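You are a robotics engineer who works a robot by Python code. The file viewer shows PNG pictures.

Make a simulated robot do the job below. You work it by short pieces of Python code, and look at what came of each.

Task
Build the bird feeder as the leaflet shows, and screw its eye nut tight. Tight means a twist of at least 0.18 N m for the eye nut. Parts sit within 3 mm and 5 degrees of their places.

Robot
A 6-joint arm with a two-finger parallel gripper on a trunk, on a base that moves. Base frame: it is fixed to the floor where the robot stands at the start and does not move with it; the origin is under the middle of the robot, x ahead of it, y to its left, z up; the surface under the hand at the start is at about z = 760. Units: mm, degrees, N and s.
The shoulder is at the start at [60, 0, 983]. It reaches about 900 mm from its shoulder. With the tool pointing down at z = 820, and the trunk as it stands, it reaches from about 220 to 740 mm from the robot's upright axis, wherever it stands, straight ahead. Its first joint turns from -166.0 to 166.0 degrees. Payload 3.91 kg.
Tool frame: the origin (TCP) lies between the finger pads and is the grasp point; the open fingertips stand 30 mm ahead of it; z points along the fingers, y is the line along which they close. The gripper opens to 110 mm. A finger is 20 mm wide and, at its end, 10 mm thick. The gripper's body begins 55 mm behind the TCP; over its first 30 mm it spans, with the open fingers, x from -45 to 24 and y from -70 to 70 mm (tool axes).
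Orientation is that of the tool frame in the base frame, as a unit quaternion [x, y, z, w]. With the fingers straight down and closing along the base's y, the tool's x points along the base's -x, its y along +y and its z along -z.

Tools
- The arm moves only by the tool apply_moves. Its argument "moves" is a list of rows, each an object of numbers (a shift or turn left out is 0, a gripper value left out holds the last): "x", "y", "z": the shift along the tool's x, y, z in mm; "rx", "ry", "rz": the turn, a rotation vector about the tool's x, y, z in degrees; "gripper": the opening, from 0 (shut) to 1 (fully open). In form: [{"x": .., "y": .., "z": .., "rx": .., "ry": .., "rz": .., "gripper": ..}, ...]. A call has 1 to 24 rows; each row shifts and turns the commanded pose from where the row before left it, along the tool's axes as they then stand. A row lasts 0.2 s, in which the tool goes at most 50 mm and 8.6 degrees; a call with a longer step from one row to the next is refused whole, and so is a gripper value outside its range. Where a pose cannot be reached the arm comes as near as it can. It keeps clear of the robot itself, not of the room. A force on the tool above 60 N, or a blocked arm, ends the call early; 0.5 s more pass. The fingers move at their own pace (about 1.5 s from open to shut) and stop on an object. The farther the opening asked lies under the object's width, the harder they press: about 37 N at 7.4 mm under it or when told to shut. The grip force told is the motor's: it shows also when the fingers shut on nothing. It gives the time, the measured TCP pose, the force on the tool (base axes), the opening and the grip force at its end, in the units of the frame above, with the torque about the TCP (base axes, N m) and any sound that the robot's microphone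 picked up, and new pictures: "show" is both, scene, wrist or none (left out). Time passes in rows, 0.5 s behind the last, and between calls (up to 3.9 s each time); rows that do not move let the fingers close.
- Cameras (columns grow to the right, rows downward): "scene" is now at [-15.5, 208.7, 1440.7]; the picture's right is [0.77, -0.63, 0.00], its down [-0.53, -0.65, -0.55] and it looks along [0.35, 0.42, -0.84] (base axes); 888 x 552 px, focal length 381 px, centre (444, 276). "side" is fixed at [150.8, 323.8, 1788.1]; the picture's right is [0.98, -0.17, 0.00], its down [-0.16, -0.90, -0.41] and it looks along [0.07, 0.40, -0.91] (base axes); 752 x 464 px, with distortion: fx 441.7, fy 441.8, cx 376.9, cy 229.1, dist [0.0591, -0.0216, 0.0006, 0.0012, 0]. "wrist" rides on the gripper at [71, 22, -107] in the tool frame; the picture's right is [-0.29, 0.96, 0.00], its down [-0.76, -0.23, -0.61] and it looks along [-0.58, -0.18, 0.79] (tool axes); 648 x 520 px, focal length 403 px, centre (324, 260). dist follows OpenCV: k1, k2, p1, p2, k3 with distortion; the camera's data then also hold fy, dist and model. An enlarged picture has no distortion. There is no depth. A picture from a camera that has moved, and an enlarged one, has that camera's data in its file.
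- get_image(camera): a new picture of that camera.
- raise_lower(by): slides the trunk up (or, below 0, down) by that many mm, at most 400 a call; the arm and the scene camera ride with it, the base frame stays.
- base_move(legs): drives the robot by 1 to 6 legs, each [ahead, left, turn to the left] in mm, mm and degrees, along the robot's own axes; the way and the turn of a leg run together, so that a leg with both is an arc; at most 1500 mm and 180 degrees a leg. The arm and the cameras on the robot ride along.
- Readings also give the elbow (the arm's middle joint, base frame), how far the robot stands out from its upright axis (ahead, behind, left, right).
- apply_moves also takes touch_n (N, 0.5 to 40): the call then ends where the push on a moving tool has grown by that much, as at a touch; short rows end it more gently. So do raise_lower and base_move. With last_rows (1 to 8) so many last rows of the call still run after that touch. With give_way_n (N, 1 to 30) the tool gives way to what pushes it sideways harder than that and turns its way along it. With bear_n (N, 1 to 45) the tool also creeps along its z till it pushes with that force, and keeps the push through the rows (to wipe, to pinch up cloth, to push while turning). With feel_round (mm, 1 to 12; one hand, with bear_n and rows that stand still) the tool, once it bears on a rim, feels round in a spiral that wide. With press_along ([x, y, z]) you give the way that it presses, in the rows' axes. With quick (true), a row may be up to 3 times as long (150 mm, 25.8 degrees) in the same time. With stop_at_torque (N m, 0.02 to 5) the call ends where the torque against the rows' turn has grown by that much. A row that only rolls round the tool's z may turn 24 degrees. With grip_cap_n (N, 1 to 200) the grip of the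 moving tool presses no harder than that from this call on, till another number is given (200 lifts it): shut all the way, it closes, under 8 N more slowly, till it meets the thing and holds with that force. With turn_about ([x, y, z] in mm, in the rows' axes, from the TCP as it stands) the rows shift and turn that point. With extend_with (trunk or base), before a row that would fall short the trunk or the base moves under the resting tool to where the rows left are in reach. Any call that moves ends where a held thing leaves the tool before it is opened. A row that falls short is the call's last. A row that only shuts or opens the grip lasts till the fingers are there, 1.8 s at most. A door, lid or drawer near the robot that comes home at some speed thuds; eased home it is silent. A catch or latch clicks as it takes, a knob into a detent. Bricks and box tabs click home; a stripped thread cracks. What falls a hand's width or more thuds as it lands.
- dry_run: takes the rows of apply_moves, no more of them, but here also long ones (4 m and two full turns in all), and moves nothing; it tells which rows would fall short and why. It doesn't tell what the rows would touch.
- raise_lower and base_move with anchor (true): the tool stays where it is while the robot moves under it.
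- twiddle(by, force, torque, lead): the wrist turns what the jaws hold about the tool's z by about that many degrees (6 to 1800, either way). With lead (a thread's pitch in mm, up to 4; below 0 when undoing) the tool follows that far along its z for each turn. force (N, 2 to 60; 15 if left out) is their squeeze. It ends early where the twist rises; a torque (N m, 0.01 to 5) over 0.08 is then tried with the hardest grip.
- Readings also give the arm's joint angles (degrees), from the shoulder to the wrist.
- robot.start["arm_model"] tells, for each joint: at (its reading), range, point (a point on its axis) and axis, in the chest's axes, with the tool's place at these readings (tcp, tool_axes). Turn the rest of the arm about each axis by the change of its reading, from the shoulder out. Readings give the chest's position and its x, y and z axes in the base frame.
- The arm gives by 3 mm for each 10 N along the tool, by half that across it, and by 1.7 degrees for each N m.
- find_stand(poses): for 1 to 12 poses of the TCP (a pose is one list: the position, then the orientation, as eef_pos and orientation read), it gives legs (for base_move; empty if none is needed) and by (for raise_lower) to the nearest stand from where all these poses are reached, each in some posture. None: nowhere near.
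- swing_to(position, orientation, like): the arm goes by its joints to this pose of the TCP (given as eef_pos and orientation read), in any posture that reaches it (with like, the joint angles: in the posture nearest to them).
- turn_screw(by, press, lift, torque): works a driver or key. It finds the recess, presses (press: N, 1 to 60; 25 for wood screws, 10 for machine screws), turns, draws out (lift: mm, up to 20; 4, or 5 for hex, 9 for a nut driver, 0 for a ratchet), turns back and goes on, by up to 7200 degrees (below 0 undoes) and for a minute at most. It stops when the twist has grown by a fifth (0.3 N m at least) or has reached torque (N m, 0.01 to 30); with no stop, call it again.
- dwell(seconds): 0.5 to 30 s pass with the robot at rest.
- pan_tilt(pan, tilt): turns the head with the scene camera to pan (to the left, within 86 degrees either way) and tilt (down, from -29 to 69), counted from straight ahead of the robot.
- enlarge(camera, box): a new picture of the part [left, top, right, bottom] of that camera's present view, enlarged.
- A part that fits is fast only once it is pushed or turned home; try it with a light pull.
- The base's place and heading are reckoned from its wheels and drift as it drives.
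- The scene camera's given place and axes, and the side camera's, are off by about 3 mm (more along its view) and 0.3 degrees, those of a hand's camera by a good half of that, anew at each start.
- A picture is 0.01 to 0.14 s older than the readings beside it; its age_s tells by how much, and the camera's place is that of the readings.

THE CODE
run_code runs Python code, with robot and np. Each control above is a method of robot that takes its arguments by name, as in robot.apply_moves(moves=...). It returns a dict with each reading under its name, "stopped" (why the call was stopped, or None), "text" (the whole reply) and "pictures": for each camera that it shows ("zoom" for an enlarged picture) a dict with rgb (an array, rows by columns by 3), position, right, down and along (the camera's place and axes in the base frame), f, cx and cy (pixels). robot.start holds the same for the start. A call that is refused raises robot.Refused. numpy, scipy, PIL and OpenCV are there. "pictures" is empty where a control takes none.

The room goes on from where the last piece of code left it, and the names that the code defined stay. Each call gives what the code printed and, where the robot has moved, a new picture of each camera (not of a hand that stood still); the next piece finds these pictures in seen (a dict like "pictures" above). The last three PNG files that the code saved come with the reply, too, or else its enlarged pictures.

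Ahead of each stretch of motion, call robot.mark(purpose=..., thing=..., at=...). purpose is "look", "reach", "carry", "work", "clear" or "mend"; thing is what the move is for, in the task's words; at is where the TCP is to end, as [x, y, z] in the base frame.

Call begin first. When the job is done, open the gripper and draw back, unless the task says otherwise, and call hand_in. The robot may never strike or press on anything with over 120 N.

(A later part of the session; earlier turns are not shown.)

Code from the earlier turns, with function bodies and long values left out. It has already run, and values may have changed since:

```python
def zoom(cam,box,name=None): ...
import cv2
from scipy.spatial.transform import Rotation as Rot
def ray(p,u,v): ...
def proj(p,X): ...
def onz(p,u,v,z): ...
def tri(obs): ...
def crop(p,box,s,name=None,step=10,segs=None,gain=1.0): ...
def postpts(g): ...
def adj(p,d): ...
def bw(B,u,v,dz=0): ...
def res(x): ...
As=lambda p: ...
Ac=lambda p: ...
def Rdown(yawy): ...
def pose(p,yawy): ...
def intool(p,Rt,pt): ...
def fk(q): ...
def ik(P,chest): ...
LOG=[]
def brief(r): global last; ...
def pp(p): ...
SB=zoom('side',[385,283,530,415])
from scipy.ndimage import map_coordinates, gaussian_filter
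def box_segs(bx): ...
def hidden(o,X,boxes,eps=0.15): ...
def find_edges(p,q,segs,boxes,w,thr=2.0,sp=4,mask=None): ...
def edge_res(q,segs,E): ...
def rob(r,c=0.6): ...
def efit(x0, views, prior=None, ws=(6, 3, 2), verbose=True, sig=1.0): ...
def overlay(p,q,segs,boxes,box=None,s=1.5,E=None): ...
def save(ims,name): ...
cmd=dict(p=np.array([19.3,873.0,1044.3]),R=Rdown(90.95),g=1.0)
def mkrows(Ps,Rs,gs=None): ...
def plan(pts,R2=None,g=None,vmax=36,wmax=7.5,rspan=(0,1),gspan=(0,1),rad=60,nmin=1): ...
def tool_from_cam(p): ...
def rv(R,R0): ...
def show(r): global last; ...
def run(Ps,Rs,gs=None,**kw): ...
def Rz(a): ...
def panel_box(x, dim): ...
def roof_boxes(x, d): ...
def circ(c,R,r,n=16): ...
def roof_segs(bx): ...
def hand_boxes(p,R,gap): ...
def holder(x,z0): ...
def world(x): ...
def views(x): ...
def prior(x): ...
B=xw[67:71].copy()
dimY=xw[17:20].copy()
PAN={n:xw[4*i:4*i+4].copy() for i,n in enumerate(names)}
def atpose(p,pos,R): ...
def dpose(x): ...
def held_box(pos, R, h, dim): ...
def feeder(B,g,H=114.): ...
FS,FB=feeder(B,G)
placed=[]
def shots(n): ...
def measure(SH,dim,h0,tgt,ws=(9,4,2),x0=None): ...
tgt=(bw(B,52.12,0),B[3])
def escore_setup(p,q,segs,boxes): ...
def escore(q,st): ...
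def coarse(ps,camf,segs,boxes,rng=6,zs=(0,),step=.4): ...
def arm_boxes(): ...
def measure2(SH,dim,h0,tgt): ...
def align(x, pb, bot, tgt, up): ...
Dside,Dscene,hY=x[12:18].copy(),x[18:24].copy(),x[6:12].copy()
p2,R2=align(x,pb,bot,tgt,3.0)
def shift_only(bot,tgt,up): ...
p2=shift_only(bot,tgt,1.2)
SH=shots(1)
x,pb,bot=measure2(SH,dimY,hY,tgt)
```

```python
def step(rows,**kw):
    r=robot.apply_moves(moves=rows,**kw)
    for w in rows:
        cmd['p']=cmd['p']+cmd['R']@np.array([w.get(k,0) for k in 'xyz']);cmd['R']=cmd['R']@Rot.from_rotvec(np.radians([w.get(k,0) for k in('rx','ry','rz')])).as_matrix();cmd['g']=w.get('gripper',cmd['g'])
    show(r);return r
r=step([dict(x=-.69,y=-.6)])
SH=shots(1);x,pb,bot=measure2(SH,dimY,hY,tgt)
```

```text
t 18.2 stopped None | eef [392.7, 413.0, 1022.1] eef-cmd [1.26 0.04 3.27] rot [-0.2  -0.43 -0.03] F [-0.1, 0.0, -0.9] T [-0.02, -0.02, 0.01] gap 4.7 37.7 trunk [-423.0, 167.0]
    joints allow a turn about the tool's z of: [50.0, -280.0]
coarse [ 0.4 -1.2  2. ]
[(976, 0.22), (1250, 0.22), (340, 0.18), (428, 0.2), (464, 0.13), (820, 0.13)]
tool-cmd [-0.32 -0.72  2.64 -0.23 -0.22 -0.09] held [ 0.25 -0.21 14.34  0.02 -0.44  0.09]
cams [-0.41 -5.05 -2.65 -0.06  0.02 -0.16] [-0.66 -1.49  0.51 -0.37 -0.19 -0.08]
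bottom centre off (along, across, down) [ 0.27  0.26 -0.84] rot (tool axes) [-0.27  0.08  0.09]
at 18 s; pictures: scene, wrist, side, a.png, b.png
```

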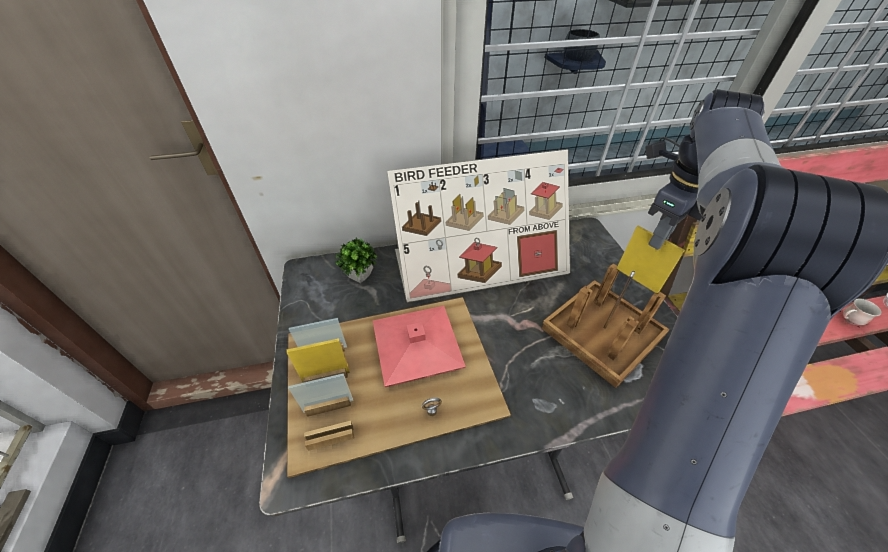

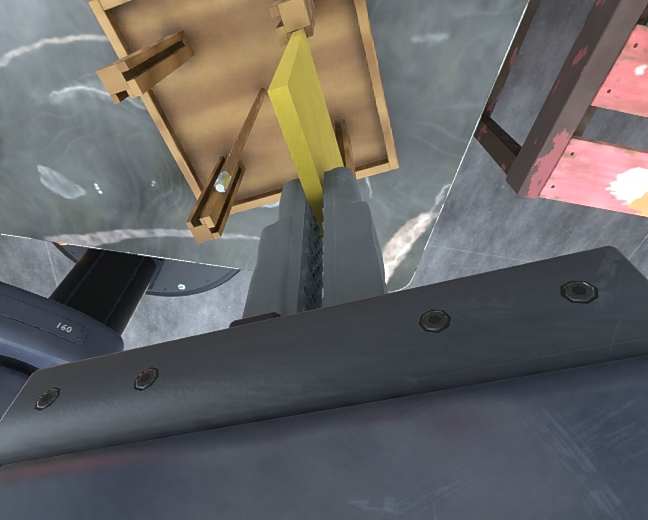

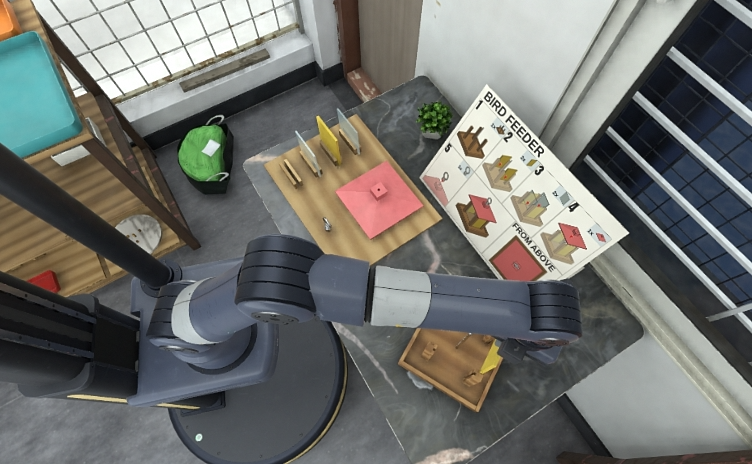

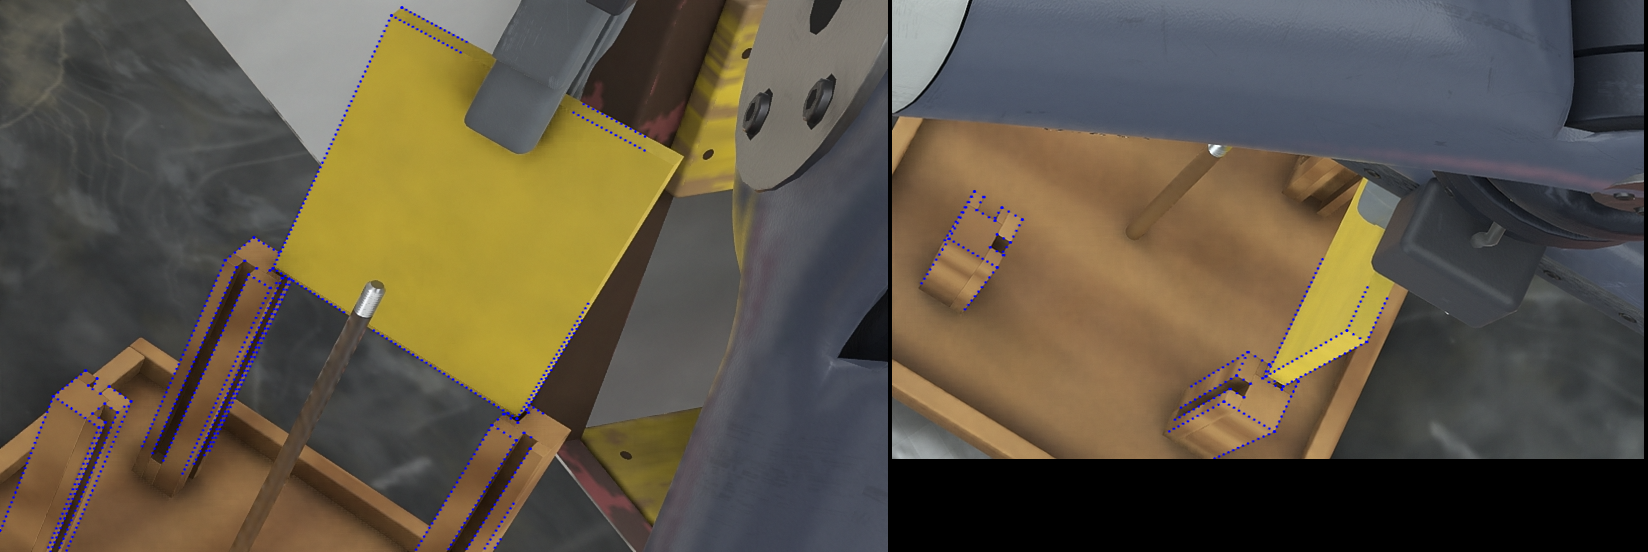

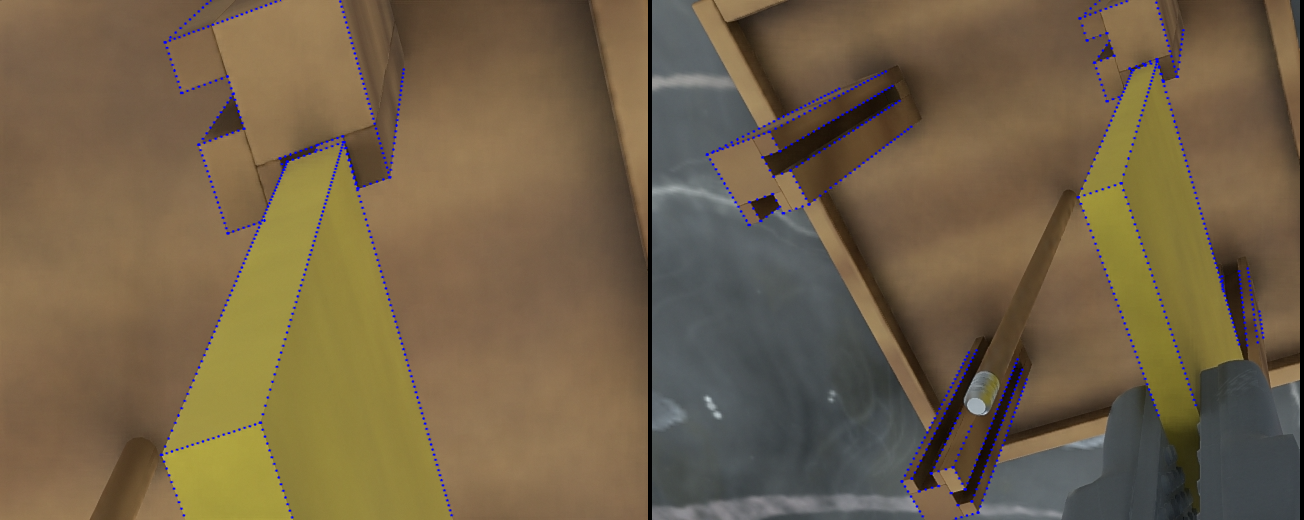

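```python
r=step([dict(z=0),dict(z=0)],bear_n=4,feel_round=2.5)
```

```text
t 30.4 stopped None | eef [391.3, 412.6, 942.3] eef-cmd [ -0.14  -0.36 -76.53] rot [-0.2  -0.43 -0.03] F [0.2, 0.7, -0.4] T [0.0, 0.02, 0.01] gap 4.7 37.2 trunk [-423.0, 167.0]
    mean force: [-0.02, -0.01, -0.39]
    joints allow a turn about the tool's z of: [50.0, -280.0]
at 30 s; pictures: scene, wrist, side
```

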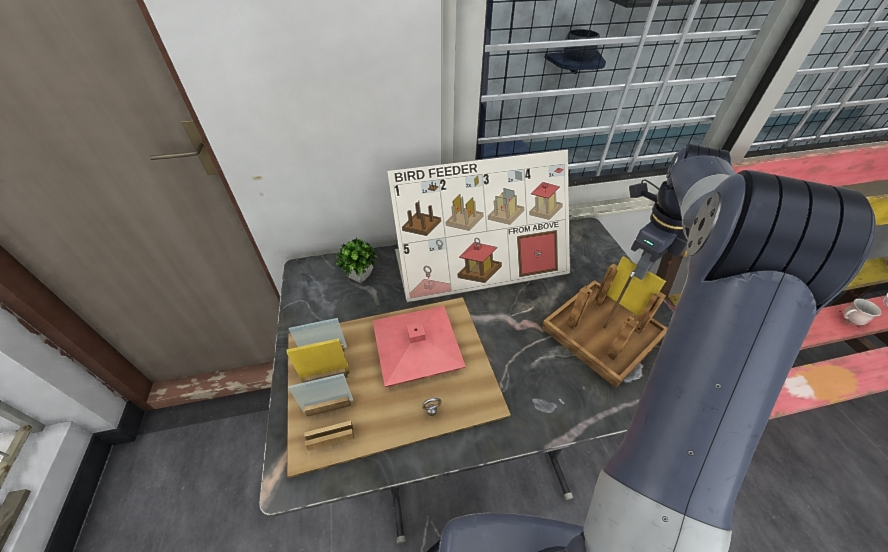

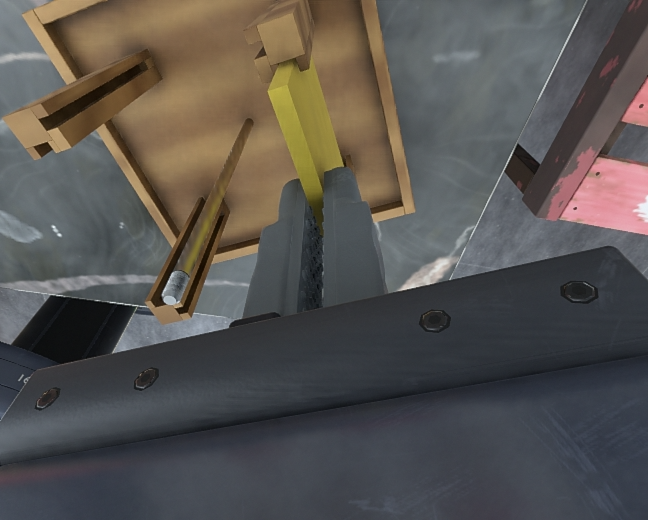

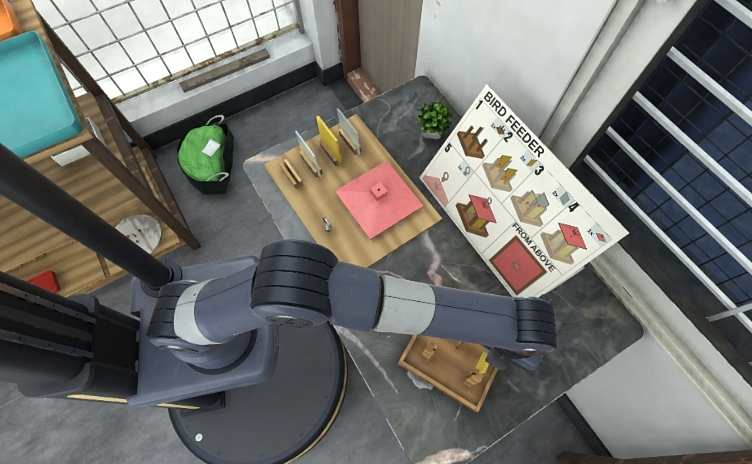

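```python
r=step([dict(z=0),dict(z=0)],bear_n=6)
a=zoom('scene',[545,235,693,327],'a.png')
```

```text
t 31.2 stopped None | eef [393.1, 413.9, 935.4] eef-cmd [  1.66   0.94 -83.43] rot [-0.36 -0.38 -0.03] F [-0.6, 0.2, 0.1] T [-0.03, 0.03, -0.02] gap 4.7 36.9 trunk [-423.0, 167.0]
    mean force: [-0.28, -0.31, -0.19]
    joints allow a turn about the tool's z of: [50.0, -280.0]
at 31 s; pictures: scene, wrist, side, a.png
```

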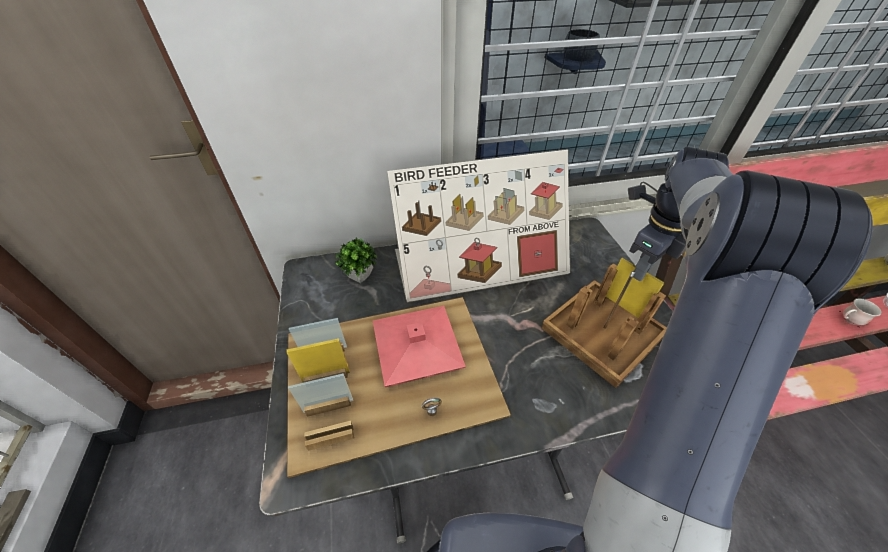

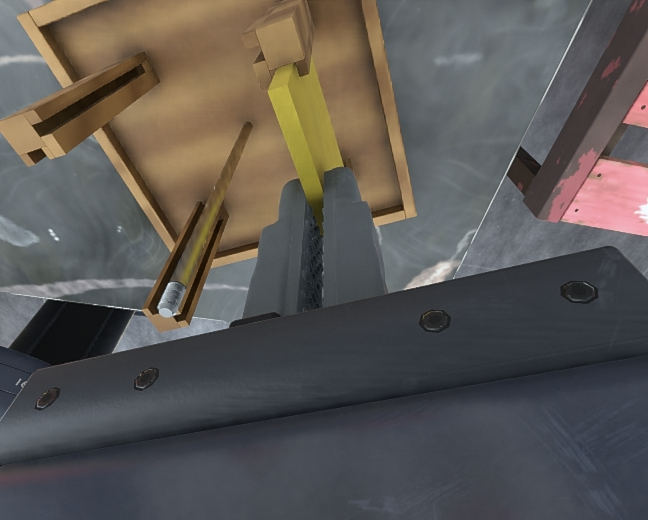

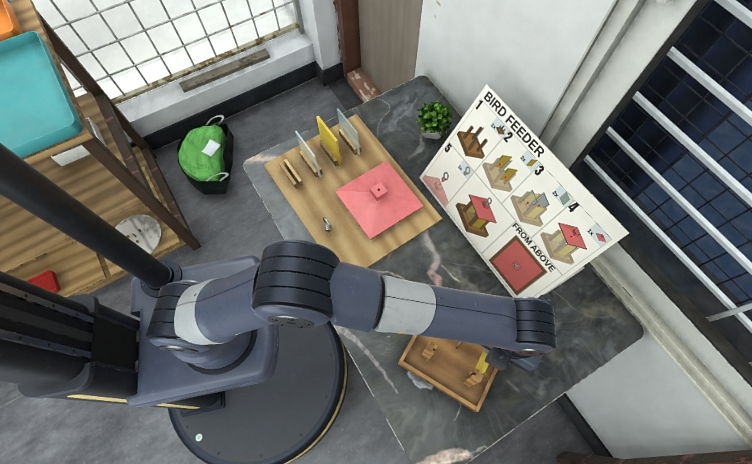

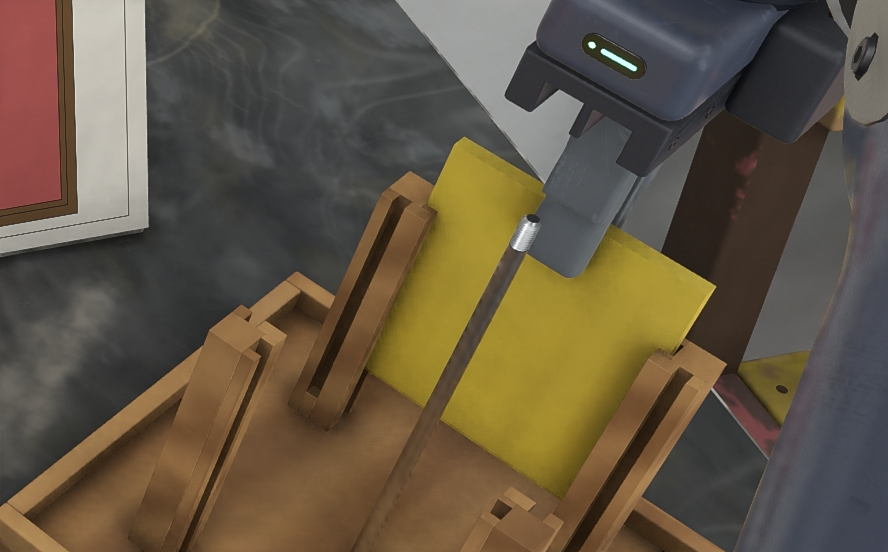

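```python
def sync(r=None):
    r=r or last;cmd['p']=np.array(r['eef_pos'],float);cmd['R']=Rot.from_quat(r['orientation']).as_matrix()
sync()
r=step([dict(z=4.8)]*5+[dict(z=1.4)]*5,touch_n=4)
sync();a=zoom('scene',[545,245,693,337],'a.png')
```

```text
t 34.1 stopped stopped in row 10: the force on the tool changed by as much as was asked; the commanded pose now lies on the row's line, as far along as the tool got | eef [393.3, 414.1, 908.0] eef-cmd [-0.19  0.16  3.6 ] rot [ 0.15 -0.06  0.  ] F [-0.4, -0.2, 0.3] T [-0.01, 0.0, 0.03] gap 4.7 37.0 trunk [-423.0, 167.0]
    joints allow a turn about the tool's z of: [50.0, -280.0]
    stopped in row 10: the force on the tool changed by as much as was asked; the commanded pose now lies on the row's line, as far along as the tool got
at 34 s; pictures: scene, wrist, side, a.png
```

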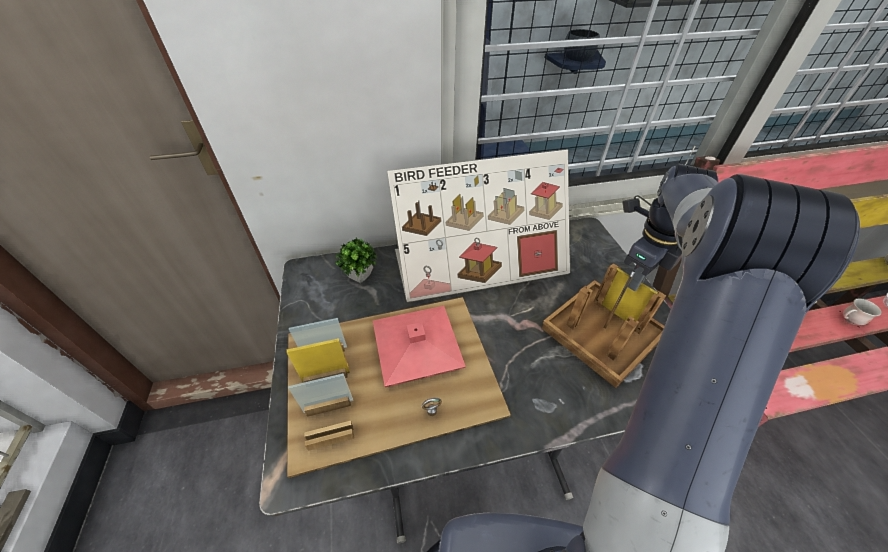

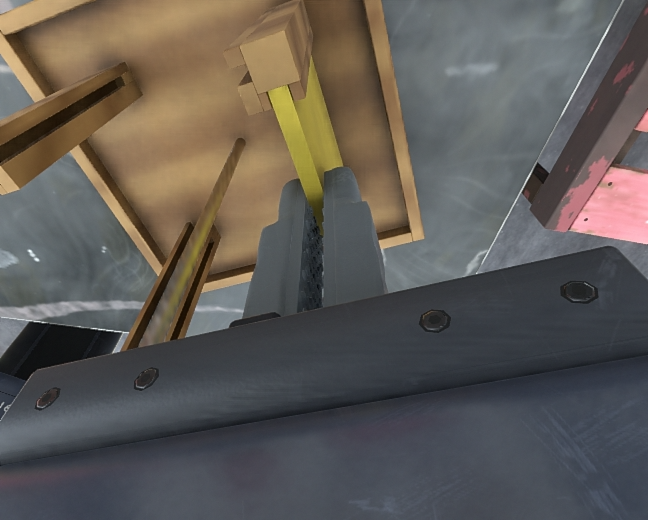

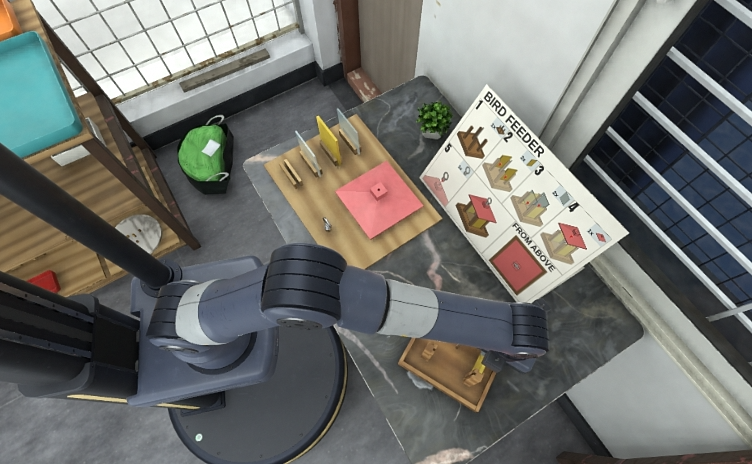

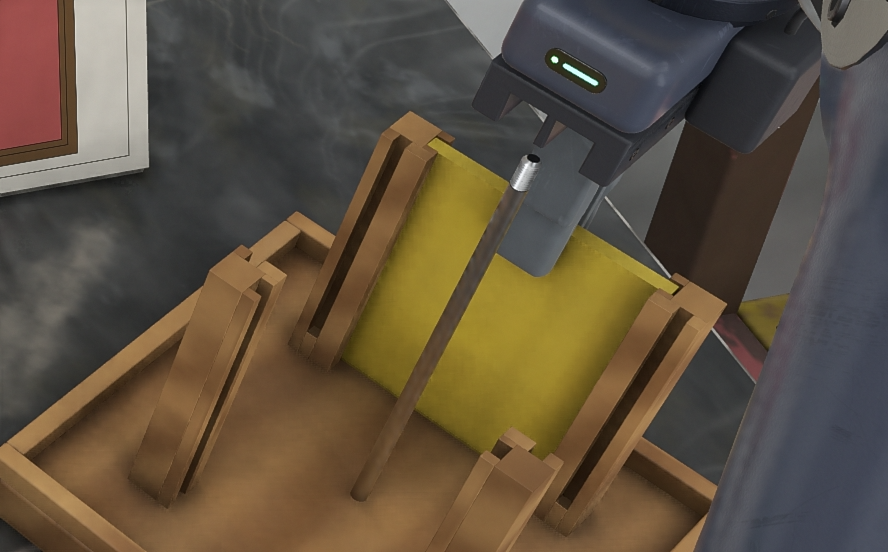

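```python
cmd['p']=np.array([392.5,413.2,908.]);cmd['R']=Rot.from_rotvec(np.radians([.05,.2,0])).as_matrix()@cmd['R']
def blend(k=.35):
    cmd['p']=cmd['p']+k*(np.array(last['eef_pos'])-cmd['p']);R=Rot.from_quat(last['orientation']).as_matrix()
    cmd['R']=Rot.from_rotvec(k*Rot.from_matrix(R@cmd['R'].T).as_rotvec()).as_matrix()@cmd['R']
robot.mark(purpose='clear',thing='first yellow wall',at=[392.5,413.2,908])
r=step([dict(gripper=28/110)])
g=np.r_[PAN['Y2'][:2],894.3]
robot.mark(purpose='reach',thing='second yellow wall',at=g.tolist())
p=cmd['p']
Ps,Rs,gs=plan([[p[0],p[1],1030],[g[0],g[1],1000],g],Rdown(24.4),rspan=(.15,.8),rad=[45,60],vmax=44);print(len(Ps))
r=run(Ps,Rs);blend()
```

```text
t 34.9 stopped None | eef [393.3, 414.0, 908.2] eef-cmd [0.8 0.8 0.2] rot [-0.19  0.11 -0.15] F [-0.2, -0.4, 0.2] T [0.0, 0.02, -0.01] gap 27.6 0.1 trunk [-423.0, 167.0]
    mean force: [-0.04, -0.24, -0.02]
    joints allow a turn about the tool's z of: [50.0, -280.0]
23
t 40.7 stopped None | eef [148.1, 1008.5, 892.5] eef-cmd [ 2.05  0.81 -1.8 ] rot [ 0.03 -0.16 -0.  ] F [0.4, -0.2, 0.3] T [-0.02, -0.01, 0.01] gap 27.6 0.1 trunk [-423.0, 167.0]
    joints allow a turn about the tool's z of: [50.0, -290.0]
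at 41 s; pictures: scene, wrist, side
```

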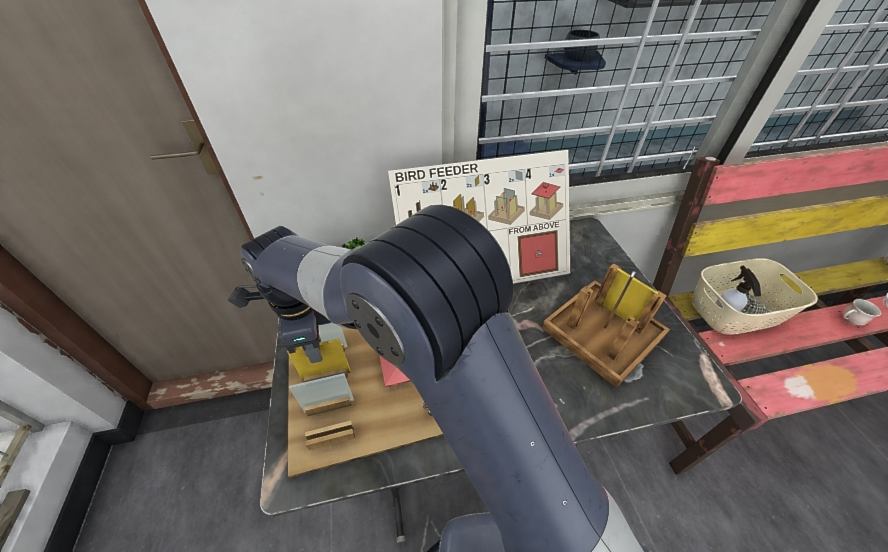

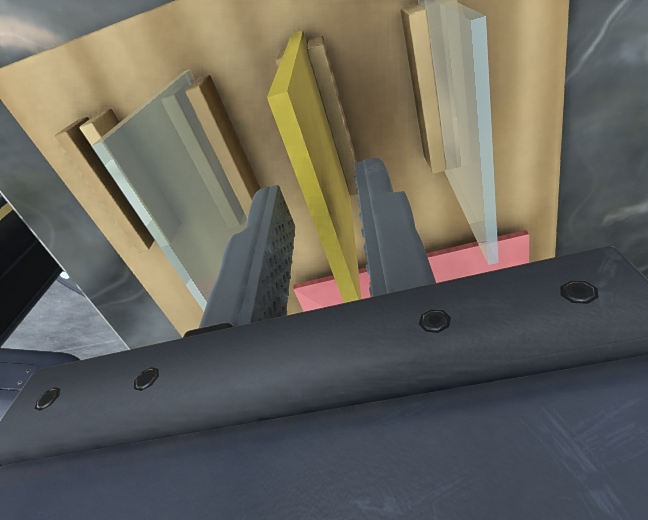

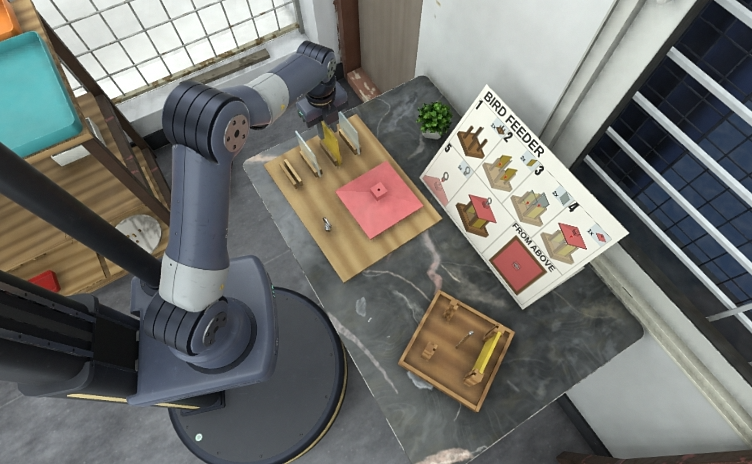

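```python
def inhand(dim,h0,gap):
    ps=[zoom('wrist',[200,10,420,186]),zoom('wrist',[220,130,440,306])];pos,R=cmd['p'],cmd['R'];hb=hand_boxes(pos,R,gap)
    h0=np.array(h0,float);b0=held_box(pos,R,h0,dim);hold=[(b0[0]+b0[1][:,2]*(b0[2][2]-9),b0[1],np.array([41.5,15,11]))] if pos[2]<900 else []
    d=coarse(ps,lambda p,d:atpose(p,pos-R@d,R),box_segs(b0),[b0]+hb+hold,rng=4,zs=(-2,-1,0,1,2));m=h0+np.r_[d,0,0,0]
    def vs(h):
        b=held_box(pos,R,h,dim);return [(p,atpose(p,pos,R),box_segs(b),[b]+hb+hold) for p in ps]
    h,_,sd=efit(m,vs,lambda h:(h-m)/np.array([2,2,2,1,1,1]),ws=(8,4,2));print('in hand',h)
    save([overlay(*v,s=1) for v in vs(h)],'a.png');return h
h=inhand(dimY,[0,0,13,0,0,0],27.6)
a,Rr=tool_from_cam(seen['wrist']);print('cam reported',a,rv(Rr,Rdown(24.4)))
SB2=zoom('side',[385,283,530,415]);save([SB['rgb'],SB2['rgb']],'b.png')
def imshift(a,b,box):
    l,t,r_,b_=box;A=a['rgb'][t:b_,l:r_].mean(2).astype(np.float32);Bq=b['rgb'][t:b_,l:r_].mean(2).astype(np.float32)
    return cv2.findTransformECC(A,Bq,np.eye(2,3,dtype=np.float32),cv2.MOTION_TRANSLATION)[1][:,2]
print(imshift(SB,SB2,(150,200,320,330)),imshift(SB,SB2,(280,10,400,140)))
```

```text
[(160, 0.05), (87, 0.09)]
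in hand [-0.46 -0.1  10.6   0.16 -0.06 -0.02]
cam reported [ 146.44 1008.12  891.53] [ 0.15 -0.11  0.  ]
[ 0. -0.] [-0.01 -0.01]
at 41 s; pictures: a.png, b.png
```

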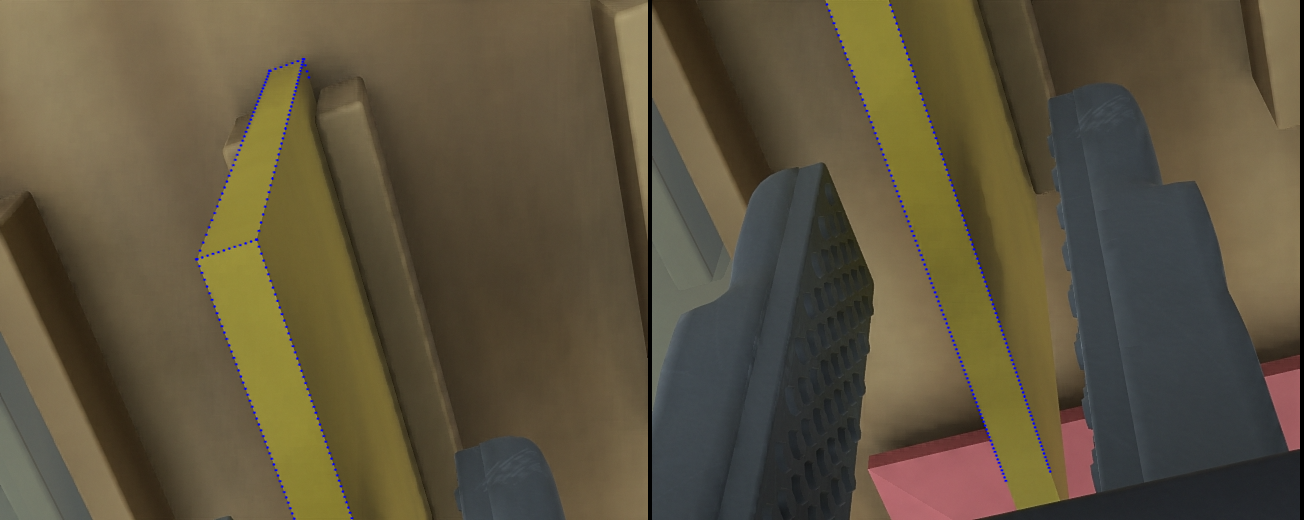

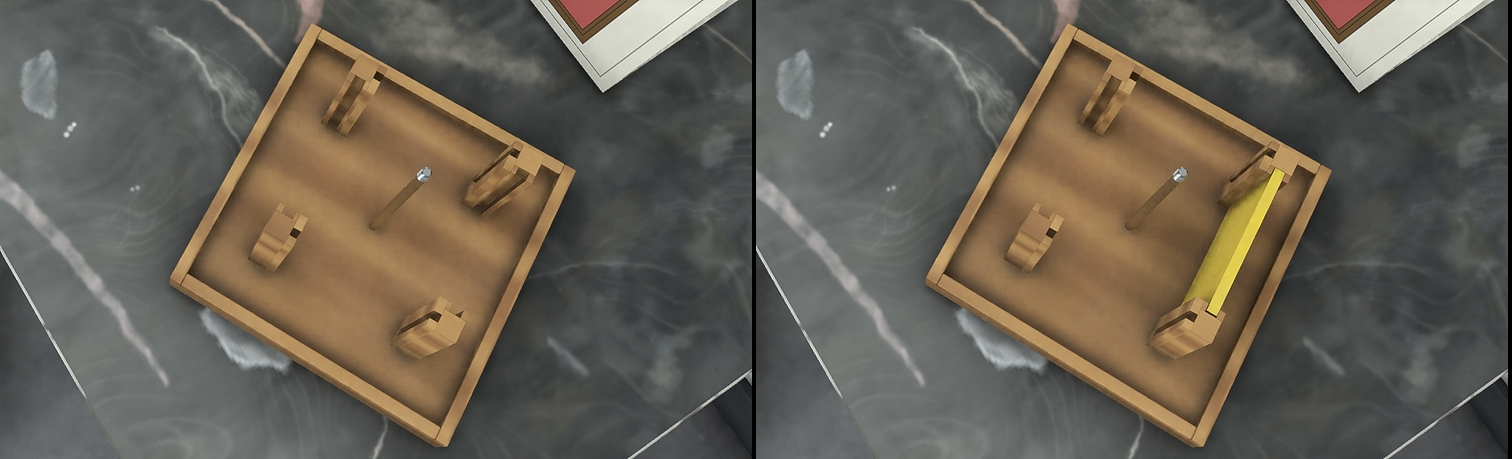

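```python
placed=[(bw(B,52.12,0,-56.7),Rdown(B[3]),np.array([45.4,3.1,56.2]))]
r=step([dict(gripper=0)])
assert 3.5<r['finger_gap']<6.5
foff=np.array([.93,.69,-.45])
tgt=(bw(B,-52.12,0),B[3]);hY=h.copy();hY[1]=-.2;hY[3]=0;hY[5]=.08
def hover_pose(h,dim,tgt,up):
    R=Rdown(tgt[1])@Rot.from_rotvec(np.radians(h[3:6])).as_matrix().T;b=held_box(np.zeros(3),R,h,dim)
    return tgt[0]+foff+[0,0,up]-(b[0]+b[1][:,2]*b[2][2]),R
T,RT=hover_pose(hY,dimY,tgt,4.5)
robot.mark(purpose='carry',thing='second yellow wall',at=(T-[0,0,117.5]).tolist())
p=cmd['p'];Ps,Rs,gs=plan([[p[0],p[1],1030],[T[0],T[1],T[2]+45],T],RT,rspan=(.2,.8),rad=[70,35],vmax=40);print(len(Ps))
r=run(Ps,Rs)
SH=shots(-1);x,pb,bot=measure2(SH,dimY,hY,tgt)
```

```text
t 41.5 stopped None | eef [147.8, 1008.4, 893.0] eef-cmd [ 1.04  0.43 -0.67] rot [-0.07 -0.04 -0.  ] F [-0.6, -0.4, 0.9] T [0.0, 0.0, 0.04] gap 4.9 37.1 trunk [-423.0, 167.0]
    mean force: [0.31, -0.18, -0.19]
    joints allow a turn about the tool's z of: [50.0, -290.0]
21
t 46.8 stopped None | eef [313.9, 482.8, 1020.9] eef-cmd [-0.06  1.33 -0.04] rot [0.01 0.19 0.08] F [-0.4, -0.2, -0.5] T [-0.01, 0.0, -0.01] gap 4.9 36.9 trunk [-423.0, 167.0]
    joints allow a turn about the tool's z of: [50.0, -290.0]
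coarse [-0.8  0.4  0. ]
[(1030, 0.19), (1042, 0.2), (228, 0.24), (414, 0.2), (437, 0.16), (602, 0.15)]
tool-cmd [-0.58  0.04 -0.05  0.15  0.14  0.1 ] held [-0.7  -0.21 11.59  0.01 -0.01  0.07]
cams [-0.3  -5.18 -1.7  -0.07  0.03 -0.08] [-0.16 -2.24  0.96 -0.31 -0.15 -0.08]
bottom centre off (along, across, down) [ 0.67 -0.68 -3.01] rot (tool axes) [ 0.21  0.07 -0.1 ]
at 47 s; pictures: scene, wrist, side, a.png, b.png
```

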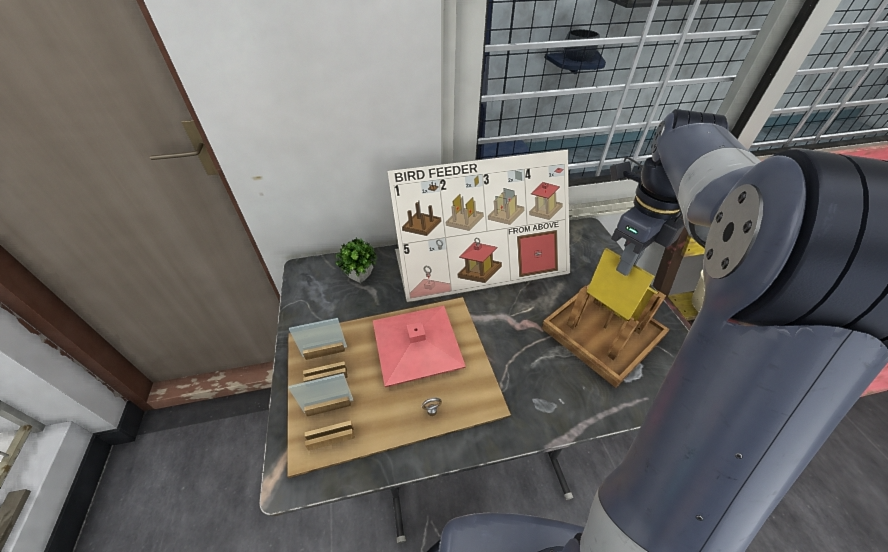

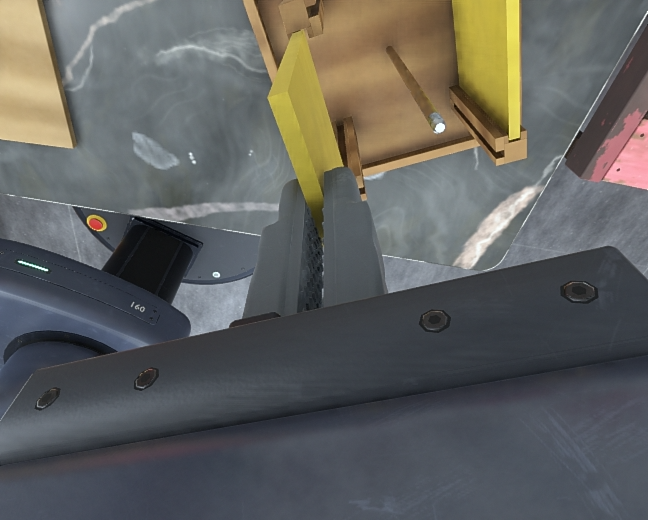

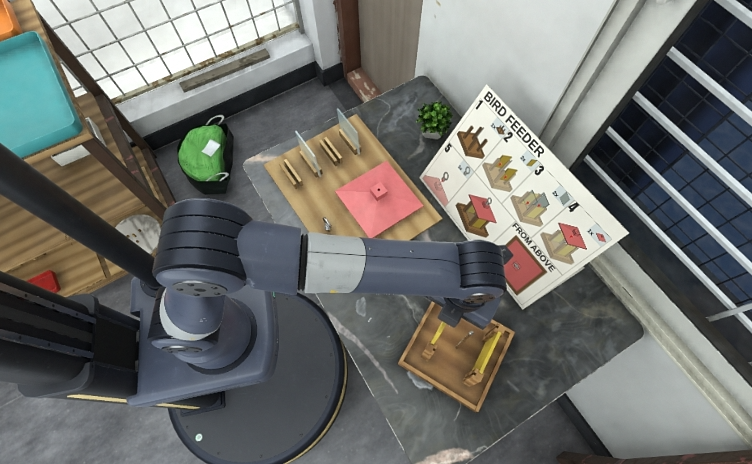

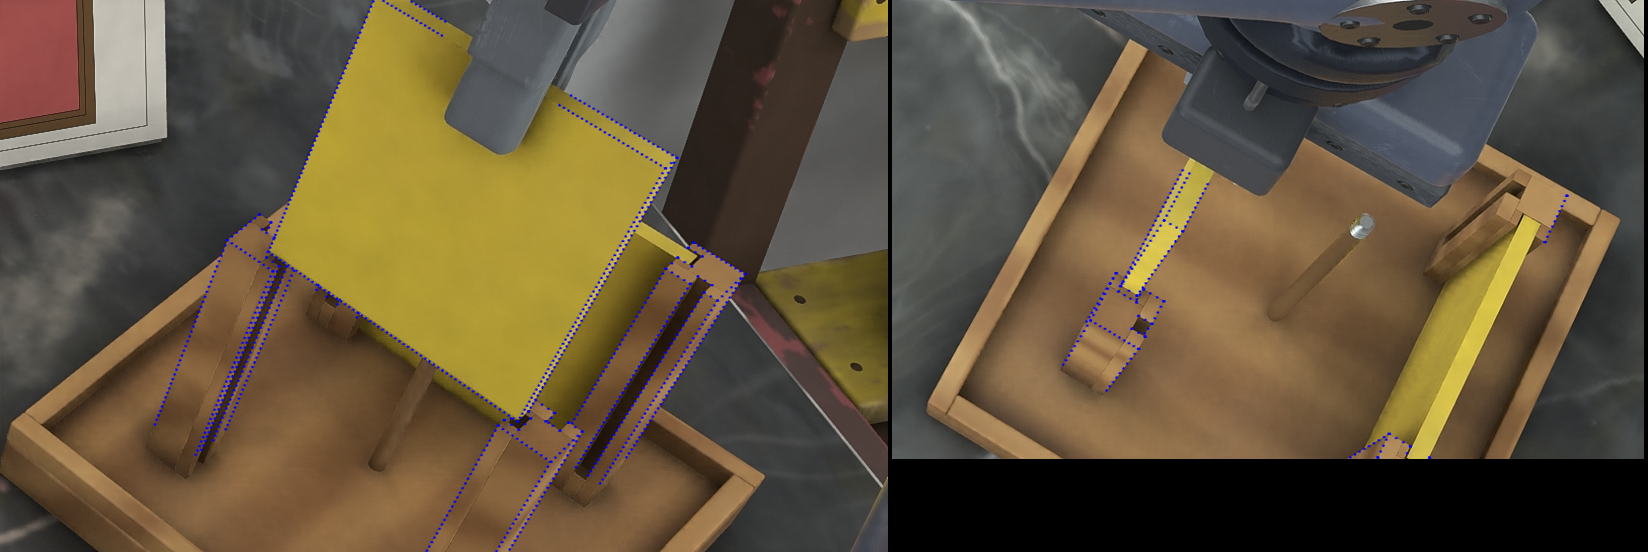

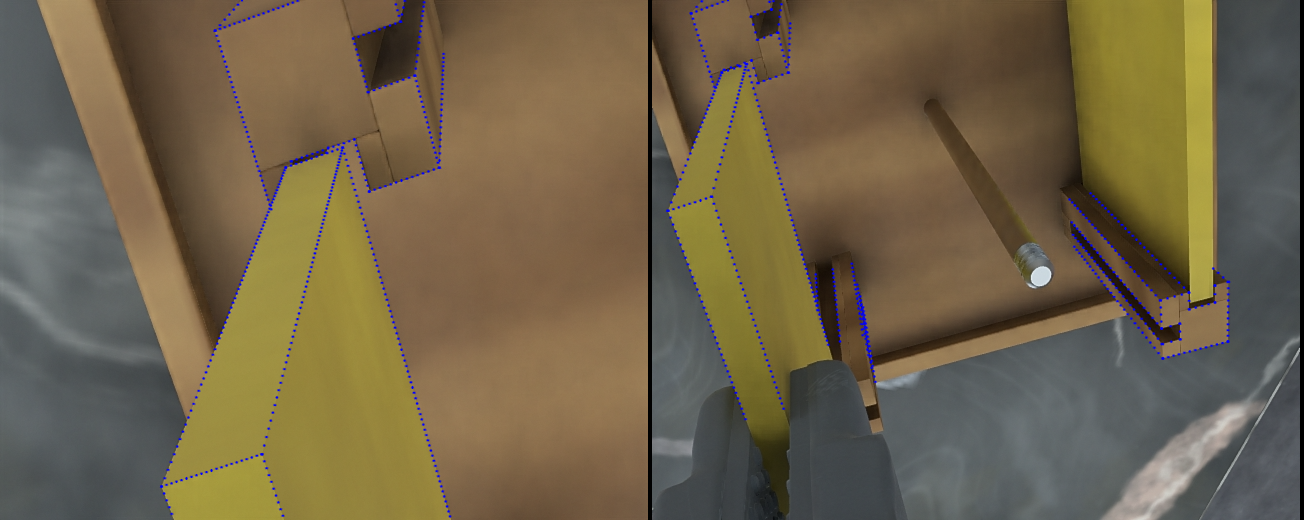

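```python
def off(): return Rdown(tgt[1]).T@(bot-tgt[0])
hY=x[6:12].copy();e=off()
r=step([dict(x=float(-e[0]),y=float(-e[1]),z=1.2)])
SH=shots(-1);x,pb,bot=measure2(SH,dimY,hY,tgt)
```

```text
t 47.3 stopped None | eef [314.1, 481.0, 1020.2] eef-cmd [0.07 0.48 0.46] rot [0.12 0.24 0.08] F [1.1, 0.2, 0.3] T [-0.03, 0.03, 0.0] gap 4.9 36.4 trunk [-423.0, 167.0]
    joints allow a turn about the tool's z of: [50.0, -290.0]
coarse [-1.2  1.2  0. ]
[(1029, 0.19), (1041, 0.18), (226, 0.22), (412, 0.2), (432, 0.17), (603, 0.15)]
tool-cmd [-1.03  0.63  0.43  0.15  0.11  0.1 ] held [-0.7  -0.21 11.6   0.01 -0.01  0.07]
cams [-0.37 -6.09 -2.51 -0.    0.02 -0.09] [-0.47 -1.84  0.82 -0.33 -0.17 -0.08]
bottom centre off (along, across, down) [ 0.2  -0.67 -2.28] rot (tool axes) [ 0.19  0.09 -0.11]
at 47 s; pictures: scene, wrist, side, a.png, b.png
```

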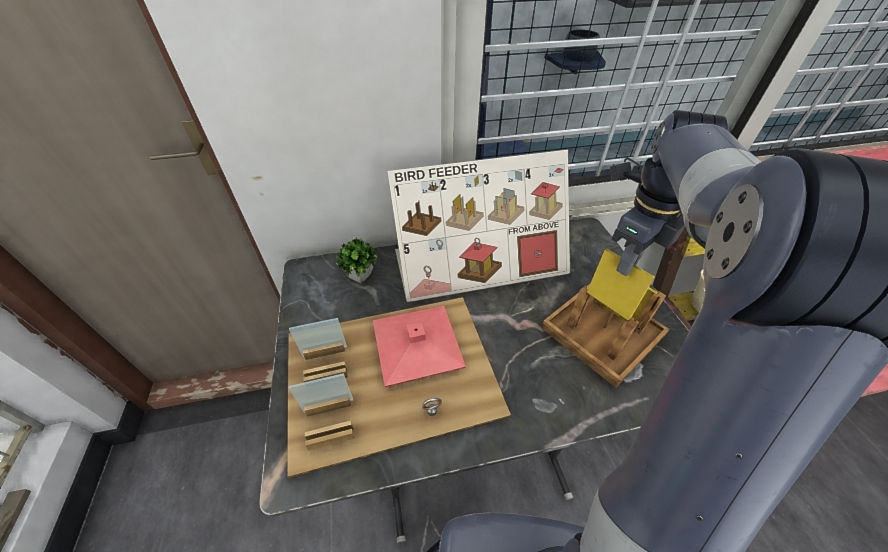

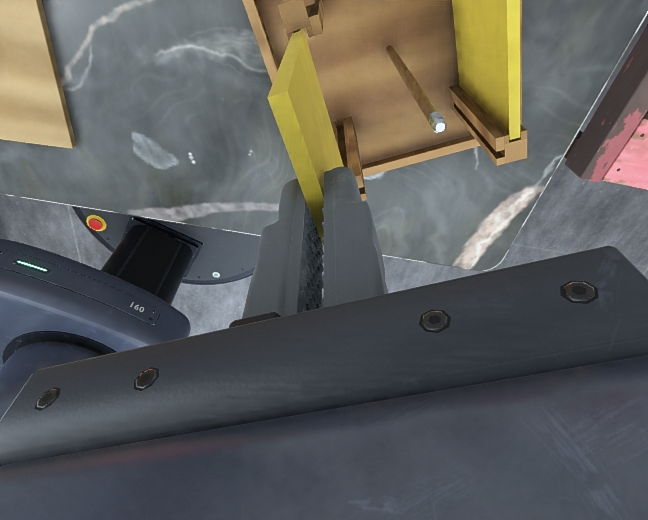

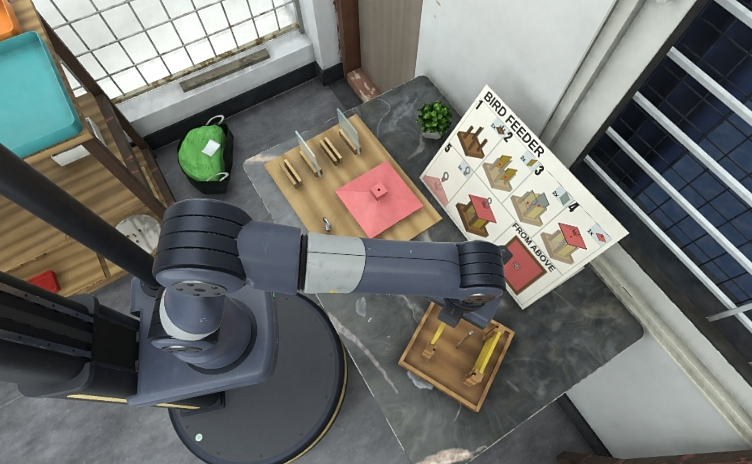

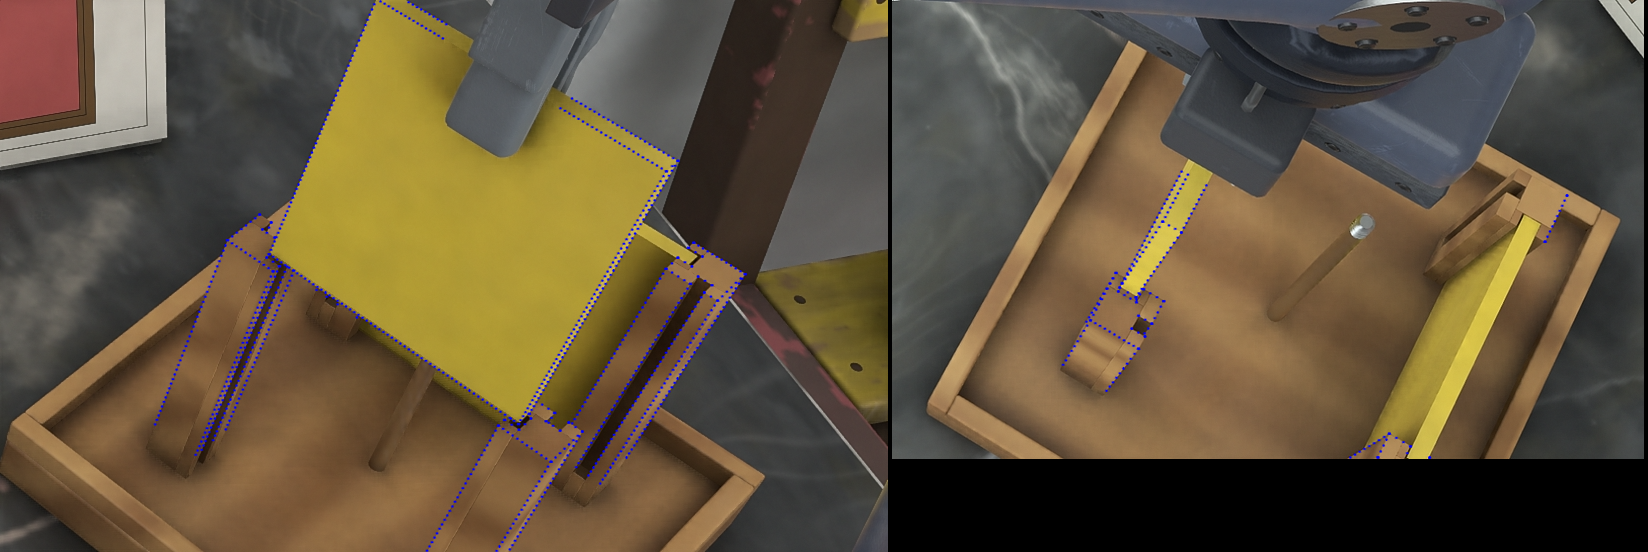

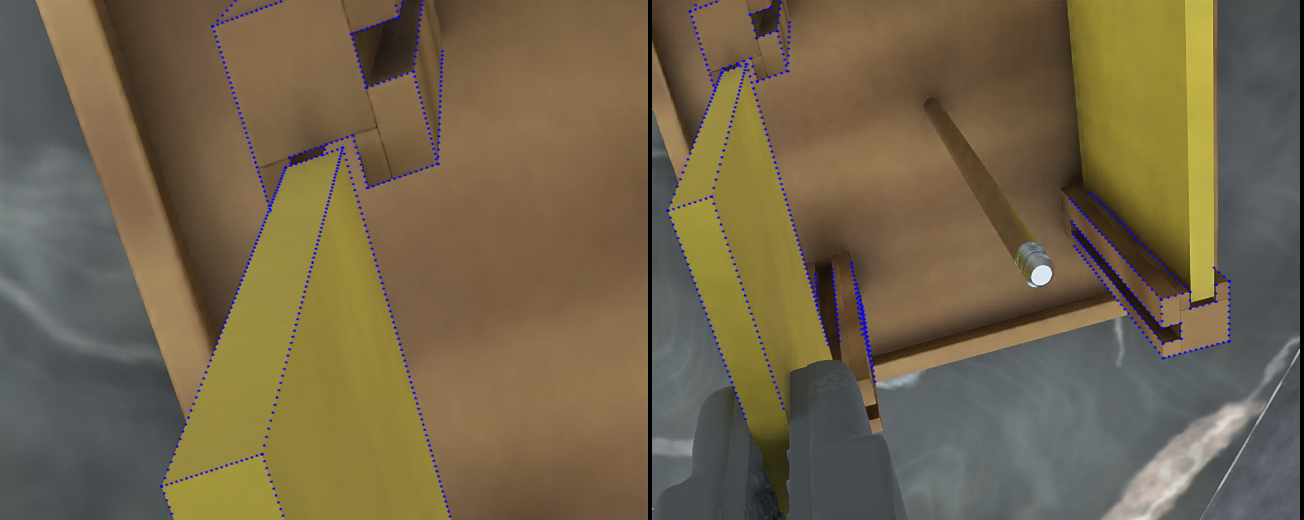

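```python
SH=shots(-1);x,pb,bot=measure2(SH,dimY,hY,tgt);print(SH[0][1]['age_s'])
import os;os.remove('a.png');save([crop(SH[3][1],(200,80,440,260),3)],'b.png')
```

```text
coarse [-1.2  1.2  0. ]
[(1032, 0.18), (1040, 0.18), (225, 0.21), (413, 0.2), (434, 0.17), (601, 0.15)]
tool-cmd [-1.03  0.63  0.42  0.15  0.11  0.1 ] held [-0.7  -0.2  11.59  0.01 -0.01  0.07]
cams [-0.36 -6.1  -2.52 -0.    0.02 -0.09] [-0.47 -1.84  0.81 -0.33 -0.17 -0.08]
bottom centre off (along, across, down) [ 0.2  -0.67 -2.28] rot (tool axes) [ 0.19  0.09 -0.11]
0.126
at 47 s; pictures: b.png
```

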